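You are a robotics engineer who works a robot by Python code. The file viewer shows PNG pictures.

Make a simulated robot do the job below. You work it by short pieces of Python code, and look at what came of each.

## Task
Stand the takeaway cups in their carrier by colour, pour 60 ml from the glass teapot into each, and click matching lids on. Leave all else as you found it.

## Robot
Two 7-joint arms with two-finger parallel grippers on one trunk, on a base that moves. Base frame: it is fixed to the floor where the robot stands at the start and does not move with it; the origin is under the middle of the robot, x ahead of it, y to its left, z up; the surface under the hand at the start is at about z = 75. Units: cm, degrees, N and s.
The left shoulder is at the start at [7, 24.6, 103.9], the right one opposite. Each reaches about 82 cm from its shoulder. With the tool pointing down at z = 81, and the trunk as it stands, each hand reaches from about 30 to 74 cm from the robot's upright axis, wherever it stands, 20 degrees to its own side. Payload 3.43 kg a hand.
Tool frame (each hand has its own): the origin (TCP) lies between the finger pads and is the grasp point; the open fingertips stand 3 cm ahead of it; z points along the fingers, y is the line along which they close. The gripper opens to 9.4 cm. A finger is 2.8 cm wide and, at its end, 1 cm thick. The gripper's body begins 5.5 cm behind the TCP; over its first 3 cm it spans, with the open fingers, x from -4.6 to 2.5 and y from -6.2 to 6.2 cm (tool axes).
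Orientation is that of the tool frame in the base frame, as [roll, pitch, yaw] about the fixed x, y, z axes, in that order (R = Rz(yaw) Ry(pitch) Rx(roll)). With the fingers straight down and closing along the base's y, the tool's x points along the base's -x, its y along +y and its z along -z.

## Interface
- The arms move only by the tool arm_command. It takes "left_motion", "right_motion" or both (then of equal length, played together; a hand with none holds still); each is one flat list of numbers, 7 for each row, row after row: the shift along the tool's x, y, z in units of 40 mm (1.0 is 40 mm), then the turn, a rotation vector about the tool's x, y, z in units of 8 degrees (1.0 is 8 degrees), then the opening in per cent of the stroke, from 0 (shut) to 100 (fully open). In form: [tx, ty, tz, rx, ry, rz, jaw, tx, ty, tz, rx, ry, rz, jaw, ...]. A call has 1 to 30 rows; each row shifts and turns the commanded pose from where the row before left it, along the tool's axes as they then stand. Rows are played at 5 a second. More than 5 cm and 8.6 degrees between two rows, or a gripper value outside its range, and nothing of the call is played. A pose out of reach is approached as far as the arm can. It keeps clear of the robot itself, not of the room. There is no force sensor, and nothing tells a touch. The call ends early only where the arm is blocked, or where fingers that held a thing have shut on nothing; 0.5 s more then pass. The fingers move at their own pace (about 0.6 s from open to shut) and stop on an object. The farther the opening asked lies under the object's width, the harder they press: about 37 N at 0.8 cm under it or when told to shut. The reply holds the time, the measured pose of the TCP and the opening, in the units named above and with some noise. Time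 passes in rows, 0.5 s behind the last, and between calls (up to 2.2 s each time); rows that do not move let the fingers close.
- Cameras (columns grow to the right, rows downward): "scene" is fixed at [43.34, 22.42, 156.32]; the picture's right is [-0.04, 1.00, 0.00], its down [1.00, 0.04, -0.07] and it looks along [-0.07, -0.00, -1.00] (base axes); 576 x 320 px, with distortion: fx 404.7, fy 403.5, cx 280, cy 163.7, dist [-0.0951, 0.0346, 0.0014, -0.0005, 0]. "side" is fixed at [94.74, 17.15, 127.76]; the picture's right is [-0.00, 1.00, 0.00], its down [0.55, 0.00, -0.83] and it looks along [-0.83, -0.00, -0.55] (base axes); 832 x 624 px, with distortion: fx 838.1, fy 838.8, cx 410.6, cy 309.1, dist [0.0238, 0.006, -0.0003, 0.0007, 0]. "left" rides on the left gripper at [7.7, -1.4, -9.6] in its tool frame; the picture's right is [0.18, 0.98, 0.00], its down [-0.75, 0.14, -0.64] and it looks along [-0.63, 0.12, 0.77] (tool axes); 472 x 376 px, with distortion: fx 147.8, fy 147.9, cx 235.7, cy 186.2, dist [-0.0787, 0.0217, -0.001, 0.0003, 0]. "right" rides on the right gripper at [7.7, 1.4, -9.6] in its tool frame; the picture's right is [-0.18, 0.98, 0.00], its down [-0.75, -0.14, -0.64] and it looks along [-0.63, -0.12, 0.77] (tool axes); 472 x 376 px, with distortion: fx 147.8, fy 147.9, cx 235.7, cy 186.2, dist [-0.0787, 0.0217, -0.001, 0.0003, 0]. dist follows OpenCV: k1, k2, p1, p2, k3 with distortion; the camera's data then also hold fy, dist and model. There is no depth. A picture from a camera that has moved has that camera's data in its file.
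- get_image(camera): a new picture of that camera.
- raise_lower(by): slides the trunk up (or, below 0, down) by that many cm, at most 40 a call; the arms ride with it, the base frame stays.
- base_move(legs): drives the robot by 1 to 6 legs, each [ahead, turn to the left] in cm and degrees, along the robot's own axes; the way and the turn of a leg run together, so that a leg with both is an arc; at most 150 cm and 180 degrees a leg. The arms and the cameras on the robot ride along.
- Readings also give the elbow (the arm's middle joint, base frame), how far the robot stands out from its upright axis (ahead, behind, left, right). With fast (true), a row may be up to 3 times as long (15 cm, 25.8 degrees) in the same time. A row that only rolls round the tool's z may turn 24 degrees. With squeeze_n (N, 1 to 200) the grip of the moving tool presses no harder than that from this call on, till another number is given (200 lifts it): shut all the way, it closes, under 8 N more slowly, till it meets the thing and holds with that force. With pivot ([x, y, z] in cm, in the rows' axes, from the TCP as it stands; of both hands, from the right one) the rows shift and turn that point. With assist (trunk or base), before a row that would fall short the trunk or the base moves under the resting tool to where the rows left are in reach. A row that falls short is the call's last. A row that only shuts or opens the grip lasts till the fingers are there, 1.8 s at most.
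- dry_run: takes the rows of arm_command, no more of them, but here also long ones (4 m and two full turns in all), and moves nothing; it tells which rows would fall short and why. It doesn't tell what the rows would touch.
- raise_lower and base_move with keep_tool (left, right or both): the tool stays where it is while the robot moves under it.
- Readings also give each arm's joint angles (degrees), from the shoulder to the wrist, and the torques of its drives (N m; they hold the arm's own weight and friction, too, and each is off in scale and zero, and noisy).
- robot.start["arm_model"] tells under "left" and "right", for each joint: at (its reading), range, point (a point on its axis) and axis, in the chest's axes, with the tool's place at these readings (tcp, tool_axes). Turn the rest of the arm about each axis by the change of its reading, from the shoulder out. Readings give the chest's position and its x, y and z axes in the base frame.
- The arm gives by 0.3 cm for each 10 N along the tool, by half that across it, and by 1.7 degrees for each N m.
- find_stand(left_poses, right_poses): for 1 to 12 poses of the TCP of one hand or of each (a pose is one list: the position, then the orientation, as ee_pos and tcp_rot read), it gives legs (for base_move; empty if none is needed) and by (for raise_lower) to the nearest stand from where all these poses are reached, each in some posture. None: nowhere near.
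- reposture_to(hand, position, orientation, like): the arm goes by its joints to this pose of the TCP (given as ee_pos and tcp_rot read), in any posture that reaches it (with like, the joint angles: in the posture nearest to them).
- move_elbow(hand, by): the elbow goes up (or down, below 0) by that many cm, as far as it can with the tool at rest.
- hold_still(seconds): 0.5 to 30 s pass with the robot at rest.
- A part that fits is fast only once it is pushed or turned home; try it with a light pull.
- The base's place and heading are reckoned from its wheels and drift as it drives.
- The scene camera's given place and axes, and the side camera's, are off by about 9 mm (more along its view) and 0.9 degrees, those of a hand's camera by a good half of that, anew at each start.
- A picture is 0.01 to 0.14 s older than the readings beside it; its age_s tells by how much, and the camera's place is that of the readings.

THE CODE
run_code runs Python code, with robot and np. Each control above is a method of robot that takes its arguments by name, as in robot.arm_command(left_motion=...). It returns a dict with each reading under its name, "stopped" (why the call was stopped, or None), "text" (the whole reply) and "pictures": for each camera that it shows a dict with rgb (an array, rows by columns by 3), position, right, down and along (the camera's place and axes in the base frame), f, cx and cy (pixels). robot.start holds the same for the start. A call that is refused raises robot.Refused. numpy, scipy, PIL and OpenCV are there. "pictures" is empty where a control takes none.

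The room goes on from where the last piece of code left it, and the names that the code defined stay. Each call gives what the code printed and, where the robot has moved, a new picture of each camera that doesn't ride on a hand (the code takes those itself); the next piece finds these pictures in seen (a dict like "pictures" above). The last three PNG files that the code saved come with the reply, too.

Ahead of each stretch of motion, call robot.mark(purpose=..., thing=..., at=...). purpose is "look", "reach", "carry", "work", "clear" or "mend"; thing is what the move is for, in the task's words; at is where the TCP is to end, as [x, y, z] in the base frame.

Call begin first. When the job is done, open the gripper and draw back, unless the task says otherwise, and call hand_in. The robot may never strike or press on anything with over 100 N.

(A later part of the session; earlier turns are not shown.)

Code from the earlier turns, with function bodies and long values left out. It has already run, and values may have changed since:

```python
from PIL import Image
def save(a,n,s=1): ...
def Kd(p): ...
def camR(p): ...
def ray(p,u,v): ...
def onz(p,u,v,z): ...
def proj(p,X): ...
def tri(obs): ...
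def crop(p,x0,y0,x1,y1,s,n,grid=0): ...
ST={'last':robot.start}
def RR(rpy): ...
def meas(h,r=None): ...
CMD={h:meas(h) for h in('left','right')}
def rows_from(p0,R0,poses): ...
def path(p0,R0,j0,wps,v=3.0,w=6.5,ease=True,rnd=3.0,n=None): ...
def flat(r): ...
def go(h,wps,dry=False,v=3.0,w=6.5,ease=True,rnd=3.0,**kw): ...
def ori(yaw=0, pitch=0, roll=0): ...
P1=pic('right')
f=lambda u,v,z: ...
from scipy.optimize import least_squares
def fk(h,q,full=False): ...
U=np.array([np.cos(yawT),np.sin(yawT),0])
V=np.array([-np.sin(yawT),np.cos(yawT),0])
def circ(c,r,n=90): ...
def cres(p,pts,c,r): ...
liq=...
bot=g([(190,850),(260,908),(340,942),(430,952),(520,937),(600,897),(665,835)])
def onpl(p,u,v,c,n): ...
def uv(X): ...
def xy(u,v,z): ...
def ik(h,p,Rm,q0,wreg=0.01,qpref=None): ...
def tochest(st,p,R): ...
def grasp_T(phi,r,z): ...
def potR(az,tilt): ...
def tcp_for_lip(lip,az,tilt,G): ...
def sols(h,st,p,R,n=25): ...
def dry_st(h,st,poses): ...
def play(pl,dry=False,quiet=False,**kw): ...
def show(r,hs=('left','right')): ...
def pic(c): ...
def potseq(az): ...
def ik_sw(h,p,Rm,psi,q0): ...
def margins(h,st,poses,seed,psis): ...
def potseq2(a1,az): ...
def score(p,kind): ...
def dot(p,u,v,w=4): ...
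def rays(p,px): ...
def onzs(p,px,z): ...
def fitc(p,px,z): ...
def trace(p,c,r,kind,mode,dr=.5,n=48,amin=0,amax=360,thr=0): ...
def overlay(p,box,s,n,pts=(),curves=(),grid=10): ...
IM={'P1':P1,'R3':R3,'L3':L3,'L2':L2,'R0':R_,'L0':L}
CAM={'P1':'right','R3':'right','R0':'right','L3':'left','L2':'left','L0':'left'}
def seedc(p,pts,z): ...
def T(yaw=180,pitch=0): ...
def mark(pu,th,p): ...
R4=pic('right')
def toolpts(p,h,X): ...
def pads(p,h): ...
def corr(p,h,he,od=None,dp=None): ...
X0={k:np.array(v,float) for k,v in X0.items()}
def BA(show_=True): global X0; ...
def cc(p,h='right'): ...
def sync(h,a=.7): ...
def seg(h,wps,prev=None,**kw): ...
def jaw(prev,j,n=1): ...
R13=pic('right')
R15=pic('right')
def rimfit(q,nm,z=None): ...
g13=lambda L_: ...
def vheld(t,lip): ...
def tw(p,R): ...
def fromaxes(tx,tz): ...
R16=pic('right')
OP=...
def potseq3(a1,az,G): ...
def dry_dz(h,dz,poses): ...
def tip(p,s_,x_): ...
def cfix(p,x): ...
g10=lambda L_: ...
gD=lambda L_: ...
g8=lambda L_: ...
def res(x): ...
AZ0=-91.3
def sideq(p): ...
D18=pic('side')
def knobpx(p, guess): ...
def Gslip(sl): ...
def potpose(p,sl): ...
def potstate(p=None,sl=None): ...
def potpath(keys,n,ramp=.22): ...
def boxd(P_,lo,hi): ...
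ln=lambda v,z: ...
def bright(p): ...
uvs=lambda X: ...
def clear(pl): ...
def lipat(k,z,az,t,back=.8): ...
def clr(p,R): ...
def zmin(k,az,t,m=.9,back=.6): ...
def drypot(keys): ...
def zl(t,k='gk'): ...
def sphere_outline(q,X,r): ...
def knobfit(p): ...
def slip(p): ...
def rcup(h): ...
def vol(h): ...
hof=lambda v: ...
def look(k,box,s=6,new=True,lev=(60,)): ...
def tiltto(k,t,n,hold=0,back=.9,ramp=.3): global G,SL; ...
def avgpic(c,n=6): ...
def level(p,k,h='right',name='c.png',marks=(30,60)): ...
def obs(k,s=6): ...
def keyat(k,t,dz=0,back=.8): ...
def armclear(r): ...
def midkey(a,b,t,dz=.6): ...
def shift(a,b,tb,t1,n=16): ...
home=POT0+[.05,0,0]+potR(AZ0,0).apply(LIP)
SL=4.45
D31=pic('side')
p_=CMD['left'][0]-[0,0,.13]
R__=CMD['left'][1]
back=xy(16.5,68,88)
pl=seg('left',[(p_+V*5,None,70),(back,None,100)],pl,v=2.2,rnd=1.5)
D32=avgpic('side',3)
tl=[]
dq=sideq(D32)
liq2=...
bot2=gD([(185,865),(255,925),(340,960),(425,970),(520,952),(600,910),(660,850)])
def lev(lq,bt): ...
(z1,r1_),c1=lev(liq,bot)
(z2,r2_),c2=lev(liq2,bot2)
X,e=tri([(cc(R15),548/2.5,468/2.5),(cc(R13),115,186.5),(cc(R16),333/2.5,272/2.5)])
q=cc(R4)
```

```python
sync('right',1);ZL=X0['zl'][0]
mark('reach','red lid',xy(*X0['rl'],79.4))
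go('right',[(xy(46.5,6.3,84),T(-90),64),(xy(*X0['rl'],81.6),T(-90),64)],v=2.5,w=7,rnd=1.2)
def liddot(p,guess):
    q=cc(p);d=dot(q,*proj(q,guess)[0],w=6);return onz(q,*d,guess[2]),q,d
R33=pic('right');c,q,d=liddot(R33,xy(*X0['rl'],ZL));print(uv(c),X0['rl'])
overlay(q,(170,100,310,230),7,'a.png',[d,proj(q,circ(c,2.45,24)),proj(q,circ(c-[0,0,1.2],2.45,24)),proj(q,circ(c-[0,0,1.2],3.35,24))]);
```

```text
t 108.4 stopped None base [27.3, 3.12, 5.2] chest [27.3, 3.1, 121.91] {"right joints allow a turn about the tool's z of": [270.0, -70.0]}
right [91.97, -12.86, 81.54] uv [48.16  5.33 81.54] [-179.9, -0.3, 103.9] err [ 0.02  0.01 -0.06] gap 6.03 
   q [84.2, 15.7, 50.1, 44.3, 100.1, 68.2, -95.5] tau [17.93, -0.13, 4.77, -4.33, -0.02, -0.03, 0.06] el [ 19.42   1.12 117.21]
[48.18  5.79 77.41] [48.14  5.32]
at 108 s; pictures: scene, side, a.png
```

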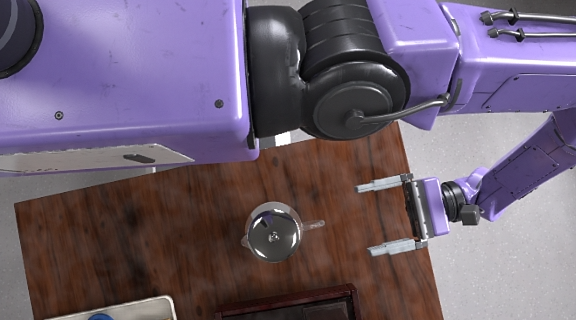

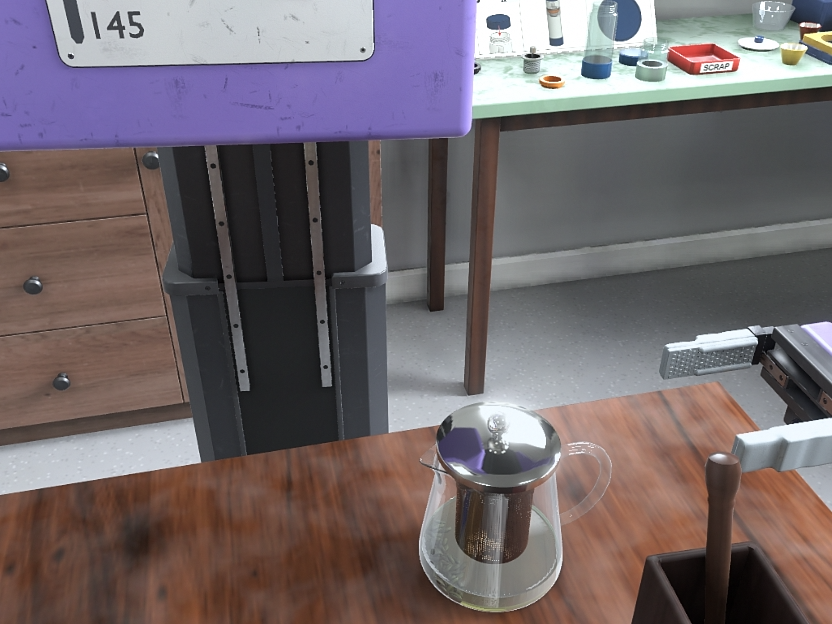

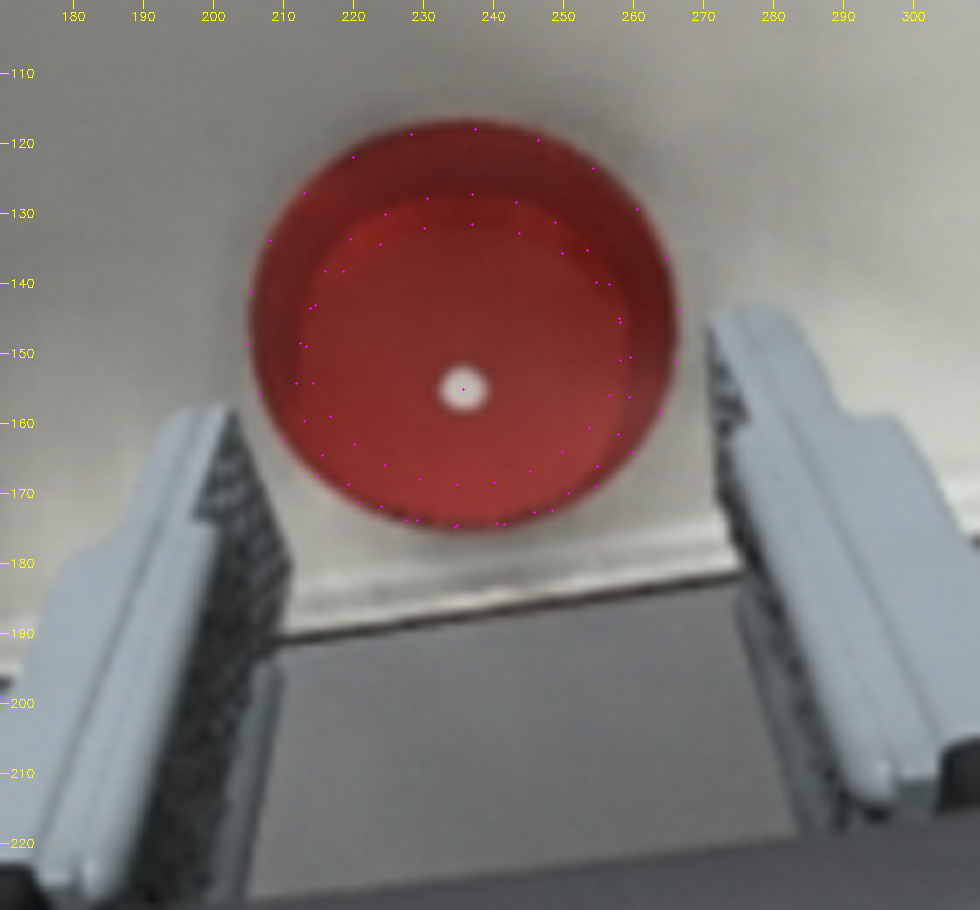

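```python
IM['R33']=R33;CAM['R33']='right';OP.append(('R33','rl',d))
X0b={k:v.copy() for k,v in X0.items()}
BA();print(X0['dp_R33'])
ZL=X0['zl'][0];ZK=X0['zk'][0]
c,q,d=liddot(R33,xy(*X0['rl'],ZL));print(uv(c))
for im,nm in[('R33','rl'),('R5','rl'),('R4','rl'),('R3','rl'),('R13','gl'),('R15','gl')]:
    c,q,d=liddot(IM[im],xy(*X0[nm],ZL));k={'rl':'red','gl':'green'}[nm]
    px=trace(q,c-[0,0,1.2],3.4,'lum','rise',.4);print(im,uv(c),[(np.round((uv(f_[0])-uv(c))[:2],2).tolist(),round(float(f_[1]),2)) for f_ in[fitc(q,px,ZL-dz) for dz in(1.2,1.45,1.7)]])
```

```text
L0 bl [ 1.13 -0.1 ]
R9 bk 0.3892962865582766
he_right [-0.26 -0.11  0.34 -0.06 -0.38  0.59] +- [0.06 0.06 0.12 0.11 0.1  0.14]
he_left [-0.13  0.1   0.49 -0.45  0.49 -0.6 ] +- [0.12 0.09 0.19 0.21 0.23 0.19]
od [ 0.03 -0.24 -0.59] +- [0.16 0.22 0.22]
gapo [0.13] +- [0.06]
zr [79.5   3.31] +- [0.13 0.01]
zc [81.73  3.2 ] +- [0.14 0.02]
zl [77.19] +- [0.13]
br [49.55 22.25] +- [0.06 0.06]
gr [41.5  22.31] +- [0.07 0.06]
rr [33.42 22.38] +- [0.08 0.06]
bc [45.63 13.69] +- [0.06 0.05]
gc [54.59 13.77] +- [0.06 0.06]
rc [28.  5.] +- [50. 50.]
bl [27.78 12.58] +- [0.08 0.07]
gl [36.12  6.48] +- [0.07 0.06]
rl [48.04  5.45] +- [0.06 0.07]
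bk [49.47 22.2 ] +- [0.06 0.05]
gk [41.41 22.27] +- [0.06 0.05]
rk [33.39 22.32] +- [0.07 0.06]
zk [82.68  3.21] +- [0.12 0.01]
kn [15.28 50.29 89.27] +- [0.1  0.37 0.19]
[-0.   -0.13  0.04 -0.1   0.   -0.  ]
[48.1   5.66 77.19]
R33 [48.1   5.66 77.19] [([0.01, -0.0], 3.4), ([-0.02, -0.12], 3.46), ([-0.04, -0.24], 3.52)]
R5 [48.    5.43 77.19] [([0.0, 0.01], 3.46), ([-0.07, -0.1], 3.51), ([-0.15, -0.2], 3.56)]
R4 [48.1   5.41 77.19] [([0.0, 0.03], 3.42), ([-0.06, -0.05], 3.46), ([-0.13, -0.14], 3.5)]
R3 [47.97  5.48 77.19] [([0.01, 0.04], 3.38), ([0.0, -0.03], 3.41), ([-0.01, -0.09], 3.44)]
R13 [35.92  6.42 77.19] [([-0.0, -0.02], 3.36), ([0.01, 0.02], 3.4), ([0.01, 0.05], 3.44)]
R15 [36.24  6.57 77.19] [([0.0, 0.02], 3.45), ([-0.05, -0.14], 3.49), ([-0.11, -0.31], 3.53)]
at 108 s; pictures: none, as the robot has not moved
```

```python
def jac(h,r):
    q_=np.array(r[h+'_joint angles']);A=np.array(r['chest axes']).T
    return np.stack([A@(fk(h,q_+np.eye(7)[i]*.5)[0]-fk(h,q_-np.eye(7)[i]*.5)[0])/np.radians(1)/100 for i in range(7)],1)
def fz(r,ref,h='right'):
    J=jac(h,r);dt=np.array(r[h+'_joint torques'])-np.array(ref[h+'_joint torques']);F=-np.linalg.lstsq(J.T,dt,rcond=None)[0];return np.array([F@U,F@V,F[2]]).round(1)
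sync('right');ref=ST['last']
b=np.array([48.1,5.62])
r=go('right',[(xy(*b,79.3),T(-90),64)],v=1.3);print('F',fz(r,ref))
r=play({'right':[(*CMD['right'],0)]},squeeze_n=20);print('F',fz(r,ref))
R34=pic('right');c,q,d=liddot(R34,xy(*b,ZL));print(uv(c),d,'in tool',R34['tcp']['right'][1].inv().apply(c-R34['tcp']['right'][0]))
overlay(q,(170,100,310,230),7,'a.png',[d,proj(q,circ(c,2.45,24)),proj(q,circ(c-[0,0,1.2],3.4,24))]);
```

```text
t 109.9 stopped None base [27.3, 3.12, 5.2] chest [27.3, 3.11, 121.91] {"right joints allow a turn about the tool's z of": [270.0, -70.0]}
right [91.9, -12.69, 79.29] uv [48.13  5.51 79.29] [-179.9, -0.3, 103.9] err [ 0.06 -0.1  -0.01] gap 6.03 
   q [80.2, 13.4, 50.8, 38.9, 100.6, 67.5, -97.1] tau [18.62, 0.63, 4.37, -4.22, -0.03, -0.02, 0.04] el [ 18.98   2.28 115.38]
F [ 2.   0.9 -2.4]
t 110.9 stopped None base [27.3, 3.12, 5.2] chest [27.3, 3.09, 121.9] {"right joints allow a turn about the tool's z of": [270.0, -70.0]}
right [91.88, -12.73, 79.31] uv [48.1   5.47 79.31] [179.9, -0.1, 103.8] err [ 0.04 -0.14  0.01] gap 4.89 
   q [80.4, 13.7, 50.8, 39.5, 100.4, 67.0, -96.6] tau [17.78, -0.35, 4.32, -4.43, 0.03, 0.1, -0.02] el [ 19.08   2.22 115.1 ]
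F [0.1 0.  0.3]
[48.48  5.68 77.19] [238.58 167.63] in tool [0.21 0.38 2.12]
at 111 s; pictures: scene, side, a.png
```

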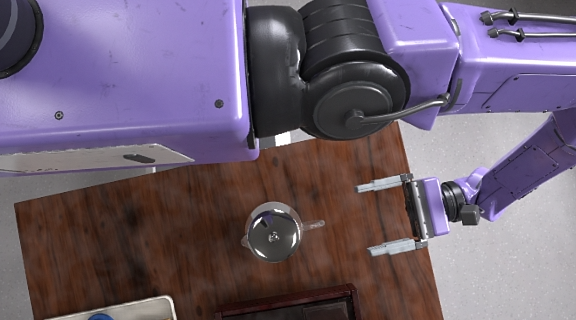

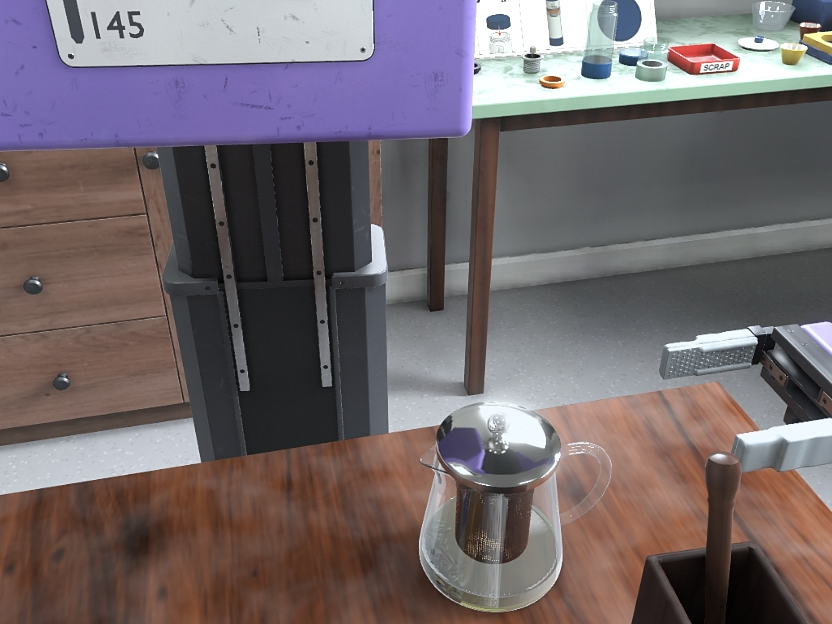

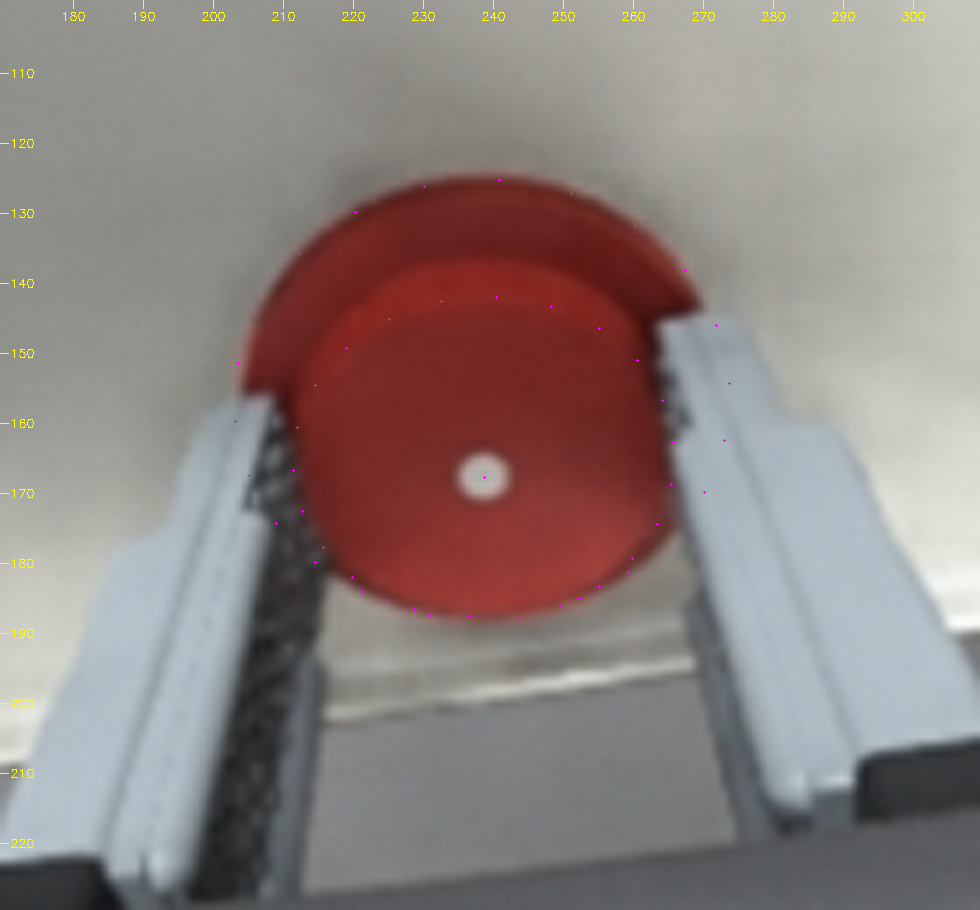

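```python
DZ=c[2]-q['position'][2];print('lid top below camera',DZ)
t_=X0['rk']+[-.15,.2]
mark('carry','red lid',xy(*t_,86))
go('right',[(xy(*b,84),None,0),(xy(42,11,89.5),T(-130),0),(xy(*t_,90),T(-180),0),(xy(*t_,89),None,0)],v=2.8,w=7,rnd=2.2)
def centring(k,DZ,name='a.png'):
    p=avgpic('right',3);q=cc(p);zt=q['position'][2]+DZ
    d=dot(q,238.5,167.5,7);cl=onz(q,*d,zt)
    pf=trace(q,cl-[0,0,1.2],3.4,'min','edge',.3,amin=-50,amax=50,n=16)
    px=trace(q,xy(*X0[k],ZK),3.2,'min','fall',.5,amin=-70,amax=70,n=28,thr=.008)
    W=onzs(q,px,ZK)[:,:2];s=least_squares(lambda x:np.linalg.norm(W-x,axis=1)-3.2,xy(*X0[k],0)[:2],loss='soft_l1',f_scale=.03);ck=np.array([*s.x,ZK])
    print('dot',d,'lid',uv(cl),'flange r',np.median(np.linalg.norm((onzs(q,pf,zt-1.2)-cl)[:,:2],axis=1)).round(2),'cup',uv(ck),len(px),np.median(np.abs(s.fun)).round(3),'cup-lid',(uv(ck)-uv(cl))[:2])
    overlay(q,(170,80,310,225),7,name,[d,px,proj(q,circ(cl-[0,0,1.2],3.4,24))],[circ(ck,3.2)])
    return p,ck,cl
R35,ck,cl=centring('rk',DZ)
q=cc(R35);cg=rimfit(q,'gk');print('green cup',uv(cg[0]),cg[1:],'-> red',uv(cg[0])[:2]+X0['rk']-X0['gk'])
level(R35,'gk')
```

```text
lid top below camera -11.300589909936605
t 114.8 stopped None base [27.3, 3.12, 5.2] chest [27.31, 3.1, 121.93] {"right joints allow a turn about the tool's z of": [130.0, -210.0]}
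right [73.34, 0.25, 89.04] uv [33.22 22.53 89.04] [-179.9, -0.1, 14.1] err [-0.01  0.01  0.04] gap 4.89 
   q [107.7, 17.2, 46.8, 100.3, 87.3, 59.5, 46.8] tau [14.42, 0.85, 7.0, -2.47, -0.09, -0.07, 0.05] el [ 18.46   0.14 128.53]
dot [238.51 167.59] lid [33.49 22.47 86.99] flange r 3.48 cup [33.39 22.34 82.68] 24 0.015 cup-lid [-0.1  -0.13]
green cup [41.43 22.28 82.68] (np.float64(3.1963210547368885), 0.008871163930070258) -> red [33.4  22.33]
darker below [(58.8, 1.43), (107.7, 0.55)]
brighter below [(16.4, -0.11), (44.8, -0.13)]
greener below [(44.8, 0.12), (71.7, 0.03)]
rim [41.43 22.28 82.68] 3.2
at 115 s; pictures: scene, side, a.png, c.png
```

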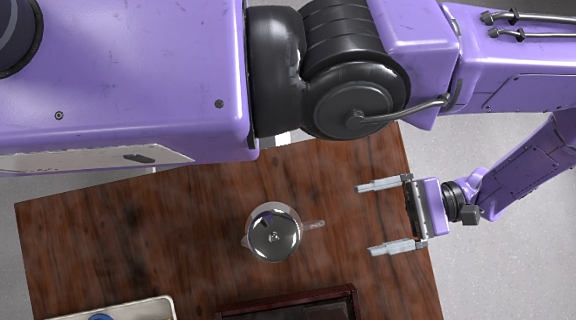

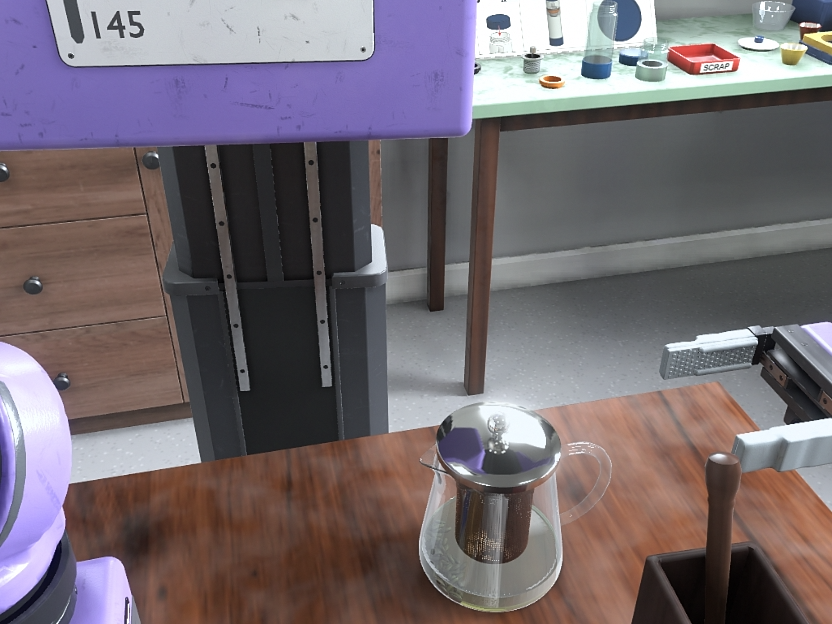

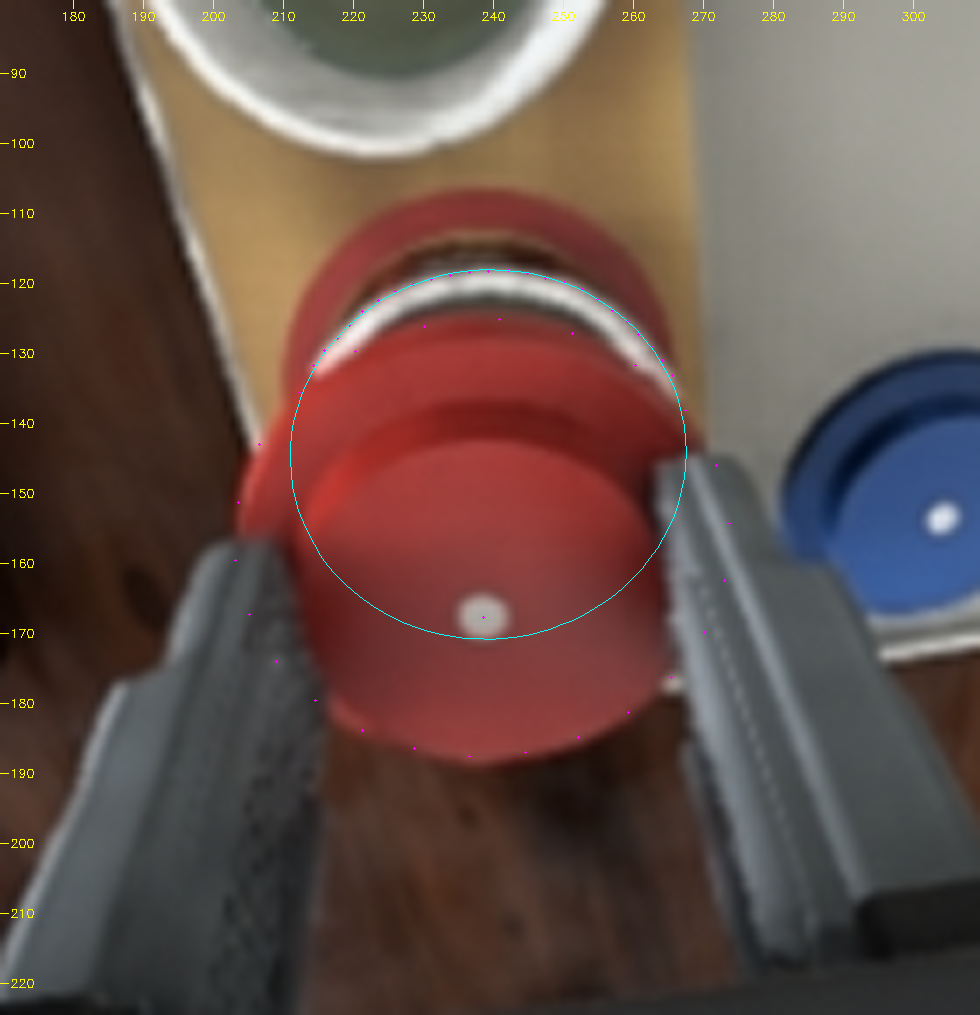

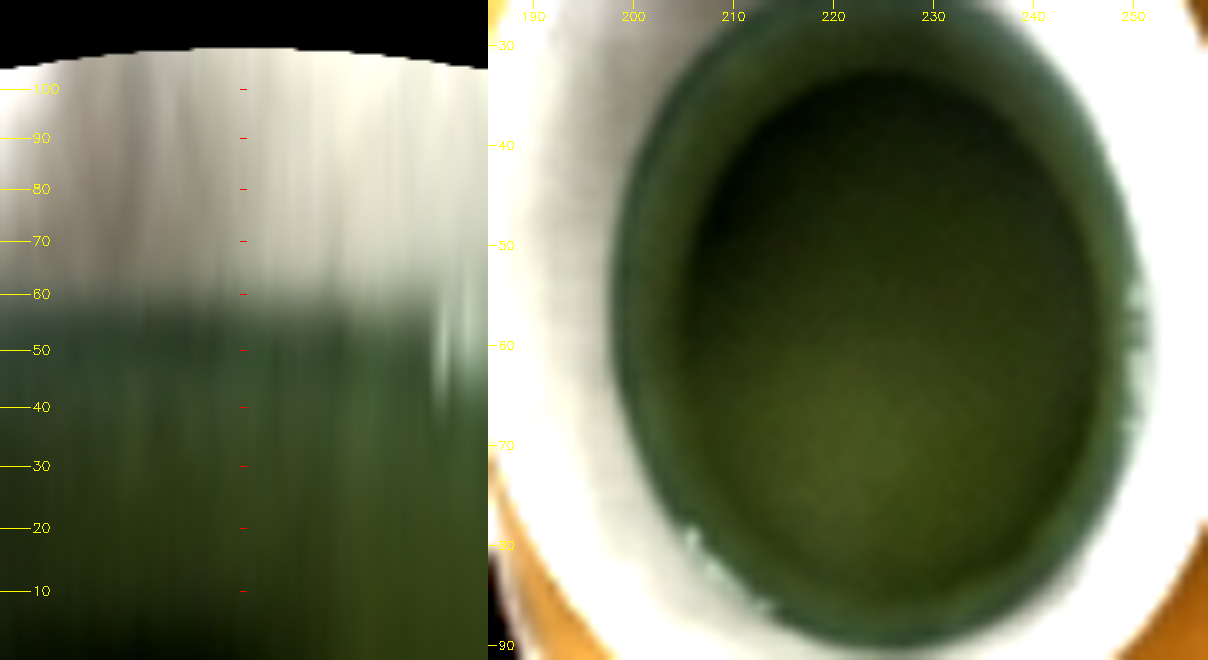

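```python
ref=ST['last'];tgt=CMD['right'][0]+(ck-cl)*[1,1,0]
def atz(z): return np.array([tgt[0],tgt[1],z])
r=go('right',[(atz(87.6),None,0),(atz(86.4),None,0)],v=1.0,rnd=.3);print('F',fz(r,ref))
Ra=pic('right');La=pic('left')
mark('work','red lid: press home',atz(85.7))
r=play({'right':[(atz(z),CMD['right'][1],0) for z in(86.15,85.9,85.7)]},squeeze_n=30);print('F',fz(r,ref))
Rb=pic('right');Lb=pic('left');print(dot(Ra,238.5,167.5,7),dot(Rb,238.5,167.5,7))
Image.fromarray(np.hstack([crop(p,185,95,295,215,5,None,10) for p in(Ra,Rb)])).save('a.png')
m=proj(cc(La,'left'),ck)[0].astype(int);Image.fromarray(np.hstack([crop(p,m[0]-28,m[1]-20,m[0]+22,m[1]+20,12,None,10) for p in(La,Lb)])).save('b.png')
```

```text
t 116.2 stopped None base [27.3, 3.12, 5.2] chest [27.3, 3.11, 121.93] {"right joints allow a turn about the tool's z of": [120.0, -220.0]}
right [73.47, 0.14, 86.54] uv [33.32 22.39 86.54] [-179.9, -0.2, 14.1] err [0.18 0.05 0.14] gap 4.89 
   q [104.5, 16.1, 45.7, 98.4, 85.7, 57.2, 48.3] tau [14.49, 0.15, 6.58, -2.12, -0.06, -0.08, 0.05] el [ 19.3    0.68 126.81]
F [ 0.6 -0.2  0.1]
t 117.1 stopped None base [27.3, 3.12, 5.2] chest [27.27, 3.17, 122.01] {"right joints allow a turn about the tool's z of": [120.0, -220.0]}
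right [73.42, 0.07, 86.09] uv [33.26 22.33 86.09] [180.0, -0.1, 14.1] err [ 0.13 -0.02  0.39] gap 4.84 
   q [103.8, 15.8, 45.6, 97.7, 85.5, 57.1, 48.3] tau [12.41, -0.39, 5.94, -1.74, 0.09, -0.22, 0.03] el [ 19.26   0.79 126.47]
F [ 0.3 -1.7  5.3]
[238.5 167.6] [238.55 167.67]
at 117 s; pictures: scene, side, a.png, b.png
```

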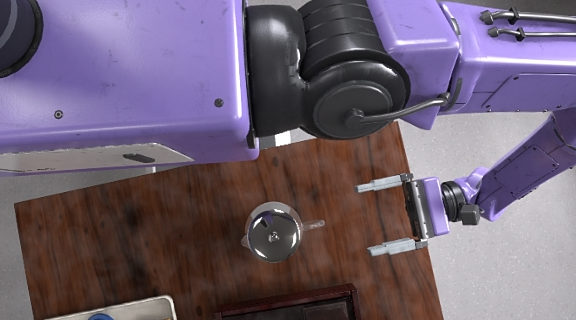

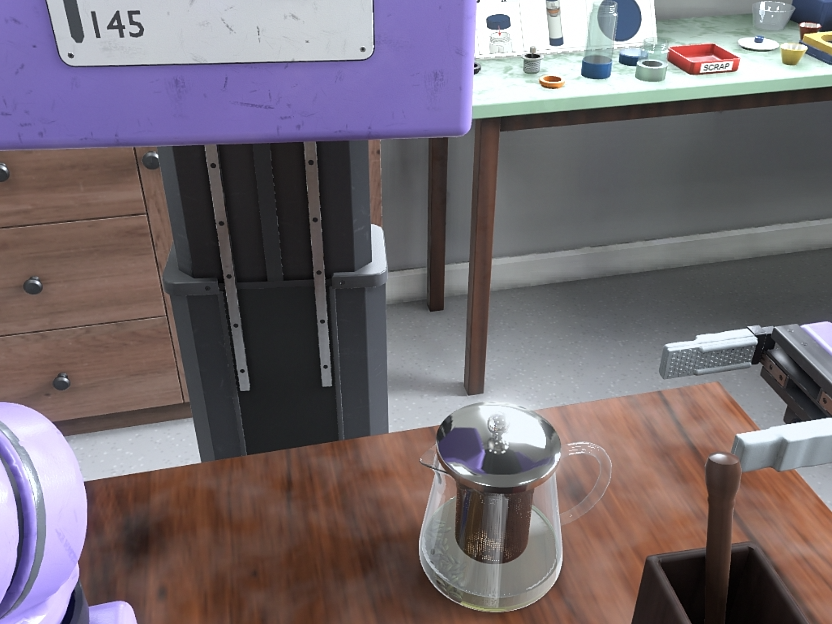

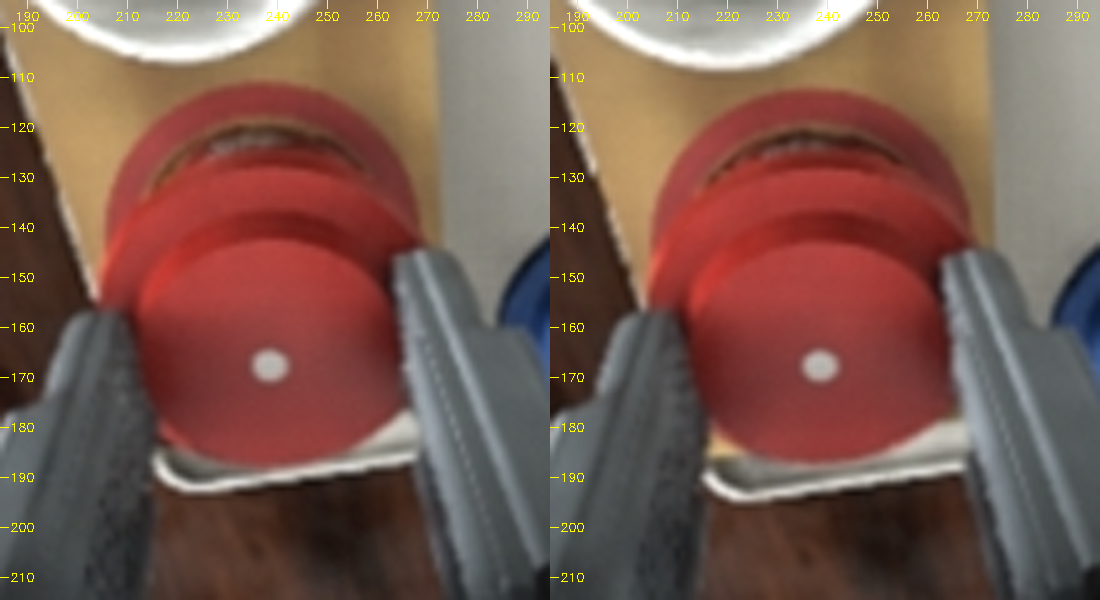

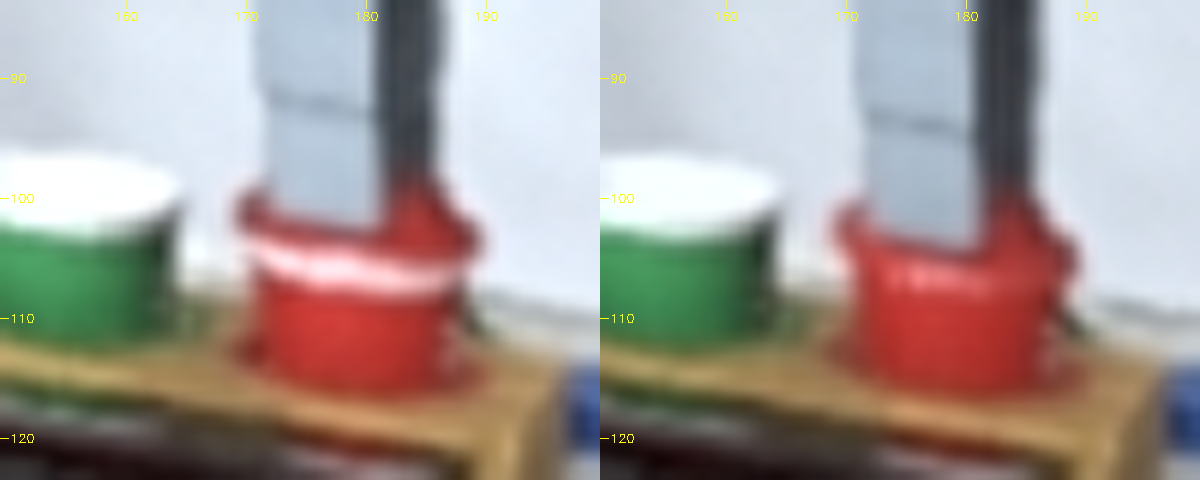

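```python
r=play({'right':[(atz(z),CMD['right'][1],0) for z in(85.45,85.2,84.9)]});print('F',fz(r,ref))
Rc=pic('right');Lc=pic('left');print(dot(Rc,238.5,167.5,7))
Image.fromarray(np.hstack([crop(p,185,95,295,215,5,None,10) for p in(Rb,Rc)])).save('a.png')
Image.fromarray(np.hstack([crop(p,m[0]-28,m[1]-20,m[0]+22,m[1]+20,12,None,10) for p in(Lb,Lc)])).save('b.png')
```

```text
t 118.0 stopped None base [27.29, 3.12, 5.2] chest [27.1, 3.04, 121.9] {"right joints allow a turn about the tool's z of": [120.0, -220.0]}
right [73.46, 0.12, 86.04] uv [33.31 22.37 86.04] [179.7, -0.5, 14.0] err [0.17 0.03 1.14] gap 4.84 
   q [103.5, 15.5, 45.6, 97.2, 85.3, 57.0, 48.4] tau [5.46, -1.72, 1.68, -0.73, 0.04, -0.73, 0.08] el [ 19.01   0.93 126.59]
F [-1.3 -3.7 24.5]
[238.55 167.44]
at 118 s; pictures: scene, side, a.png, b.png
```

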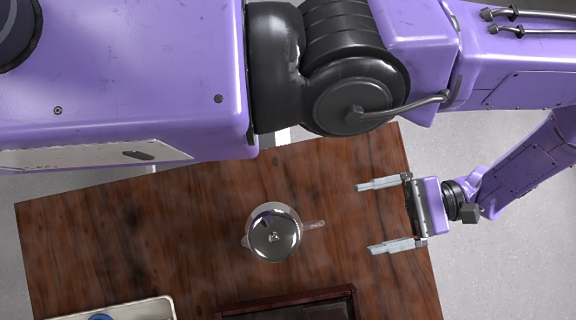

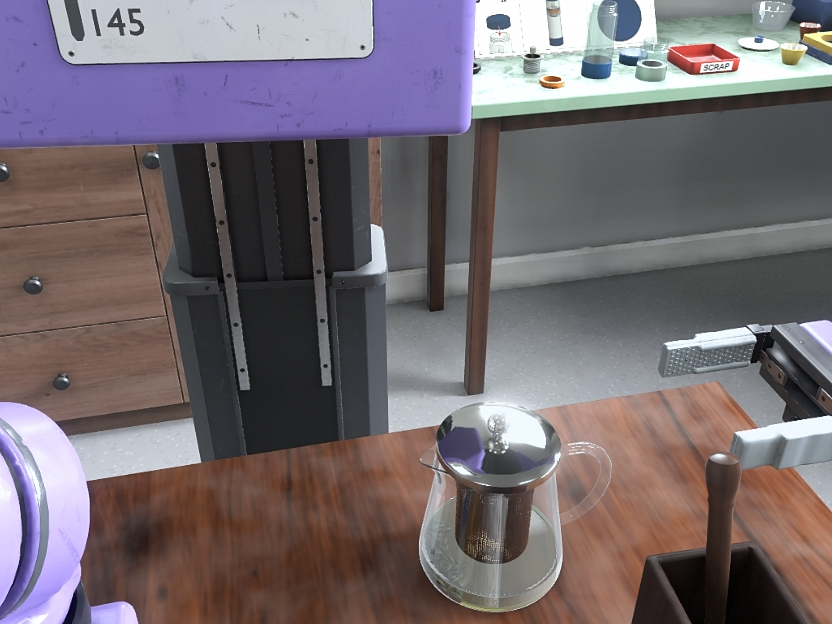

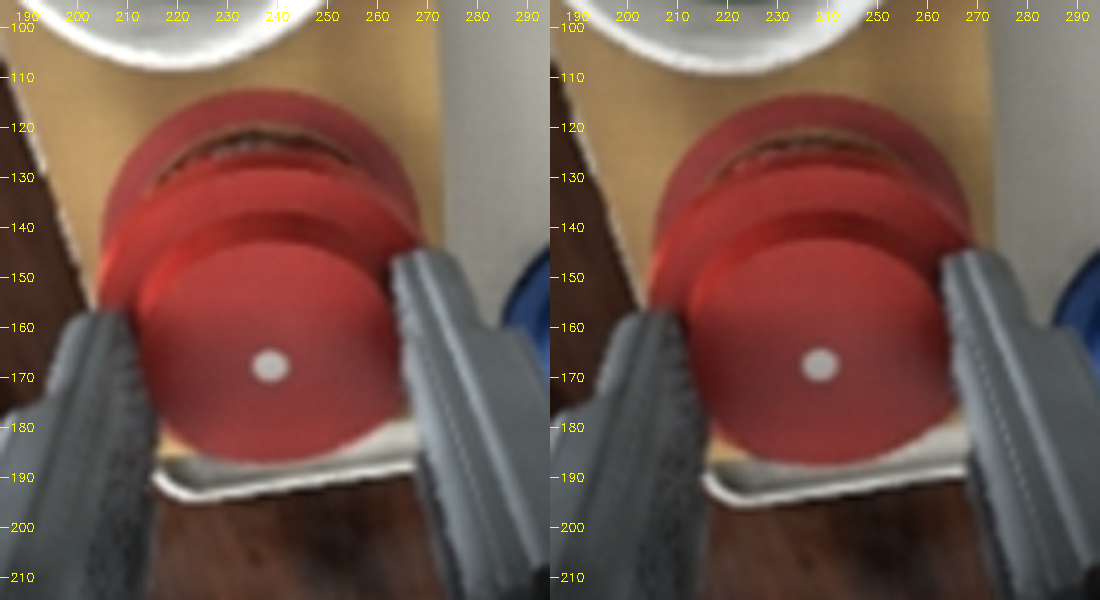

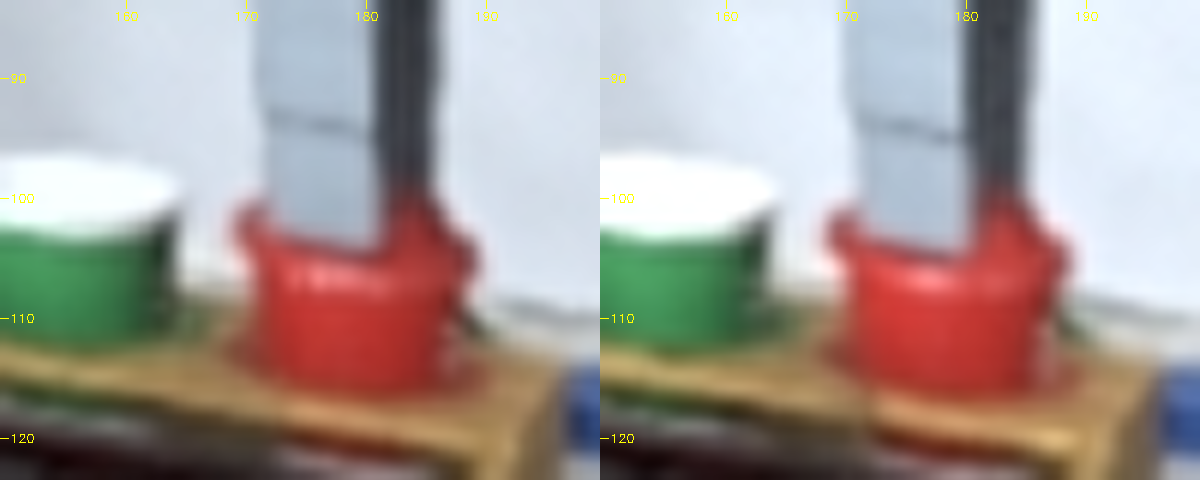

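```python
mark('work','red lid: light pull to check',atz(86.8))
r=play({'right':[(atz(z),CMD['right'][1],0) for z in(85.4,85.9,86.3,86.6,86.8)]});print('F',fz(r,ref))
Rd=pic('right');Ld=pic('left');print(dot(Rd,238.5,167.5,7))
Image.fromarray(np.hstack([crop(p,185,95,295,215,5,None,10) for p in(Ra,Rd)])).save('a.png')
Image.fromarray(np.hstack([crop(p,m[0]-28,m[1]-20,m[0]+22,m[1]+20,12,None,10) for p in(La,Ld)])).save('b.png')
```

```text
t 119.4 stopped None base [27.3, 3.12, 5.2] chest [27.28, 3.03, 121.89] {"right joints allow a turn about the tool's z of": [120.0, -220.0]}
right [73.41, 0.02, 86.74] uv [33.24 22.29 86.74] [-180.0, -0.1, 14.1] err [ 0.12 -0.07 -0.06] gap 4.84 
   q [104.7, 16.4, 45.9, 98.6, 85.6, 57.5, 48.2] tau [15.34, 1.34, 7.75, -2.05, 0.08, 0.07, -0.03] el [ 18.95   0.67 127.23]
F [ 1.8  0.8 -4.2]
[238.54 167.44]
at 119 s; pictures: scene, side, a.png, b.png
```

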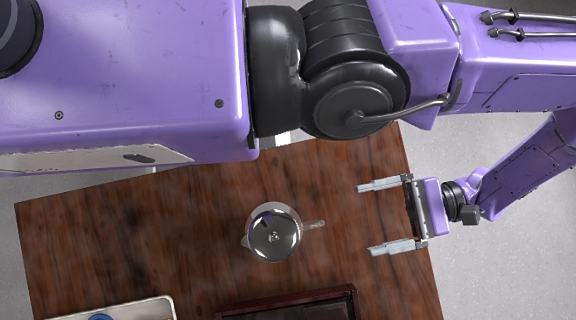

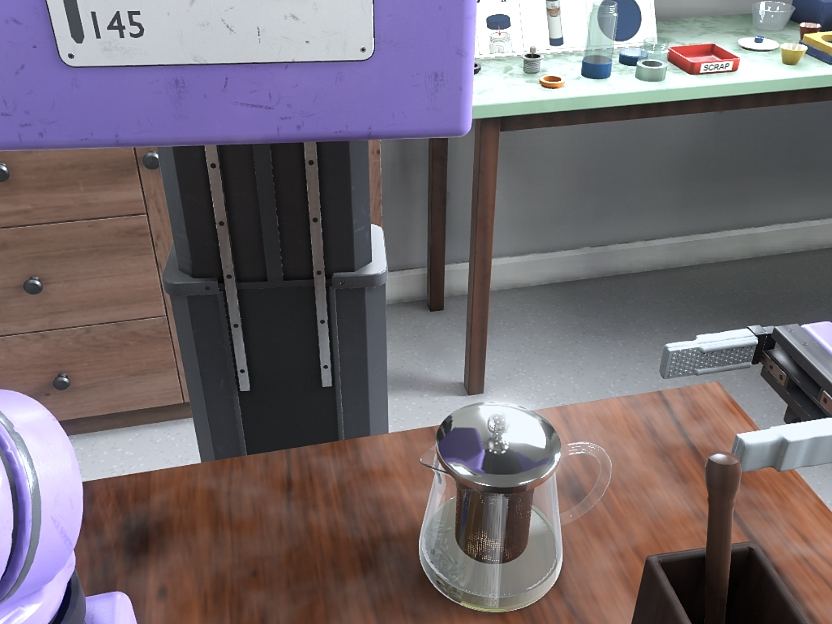

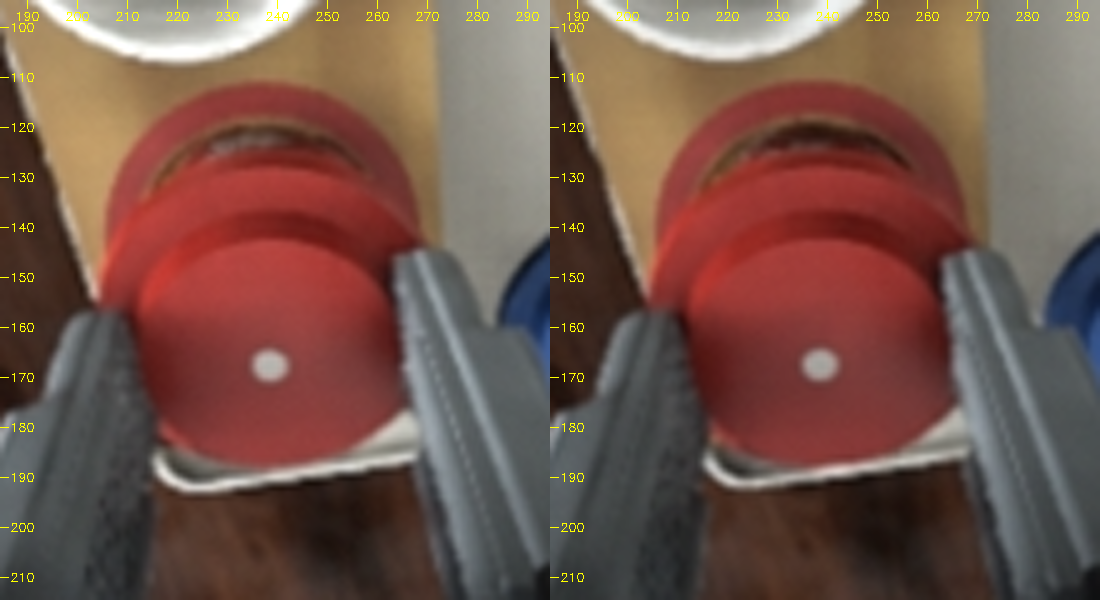

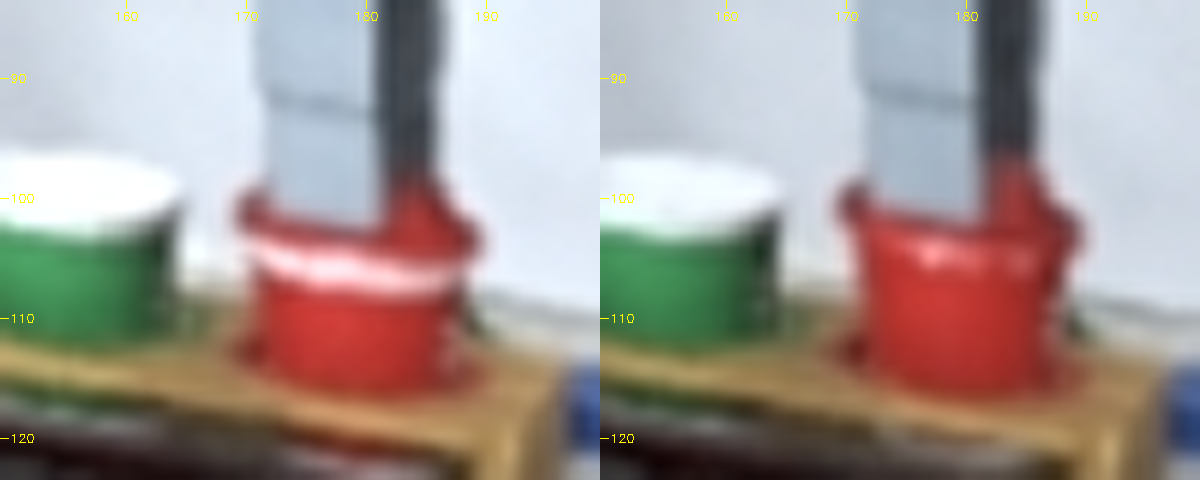

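```python
def release(name,zs):
    mark('clear',name,atz(89))
    R__=CMD['right'][1];pl=[(atz(z),R__,0) for z in(zs+.4,zs+.1,zs,zs)]+[(atz(zs),R__,64)]
    play({'right':seg('right',[(atz(89),None,64)],pl,v=2.5)})
def tolid(nm,name):
    g=X0[nm]+[-.1,.1];mark('reach',name,xy(*g,79.3));s0=uv(CMD['right'][0])
    go('right',[(xy(*(s0[:2]*.25+g*.75),88.5),T(),64),(xy(*g,85),None,64),(xy(*g,81.4),None,64)],v=3,rnd=2)
    p=pic('right');c,q,d=liddot(p,xy(*X0[nm],ZL));h_=onz(q,238.5,167.6,q['position'][2]+DZ)
    print('lid',uv(c),'grip point',uv(h_));overlay(q,(150,90,330,230),5,'a.png',[d,proj(q,circ(c-[0,0,1.2],3.4,24))]);return p,c,h_
release('red lid',85.97);R36=pic('right');crop(R36,150,60,330,230,5,'b.png',10)
R37,c,h_=tolid('gl','green lid')
```

```text
t 121.8 stopped None base [27.3, 3.12, 5.2] chest [27.28, 3.03, 121.9] {"right joints allow a turn about the tool's z of": [130.0, -210.0]}
right [73.4, 0.09, 89.05] uv [33.24 22.36 89.05] [-180.0, -0.1, 14.0] err [0.11 0.   0.05] gap 6.03 
   q [107.6, 17.7, 47.0, 100.7, 86.6, 59.8, 47.0] tau [14.93, 1.22, 7.34, -2.42, 0.1, 0.11, 0.01] el [ 18.78   0.07 128.88]
t 124.2 stopped None base [27.3, 3.12, 5.2] chest [27.28, 3.02, 121.86] {"right joints allow a turn about the tool's z of": [140.0, -190.0]}
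right [80.19, -14.61, 81.44] uv [36.3   6.46 81.44] [-180.0, -0.1, 14.1] err [ 0.3  -0.05  0.04] gap 6.03 
   q [99.2, 31.5, 39.2, 88.4, 88.9, 52.1, 25.2] tau [15.09, -0.74, 6.5, -2.63, -0.1, -0.06, 0.03] el [ 15.94  -6.37 123.93]
lid [36.05  6.51 77.19] grip point [36.46  6.48 79.46]
at 124 s; pictures: scene, side, b.png, a.png
```

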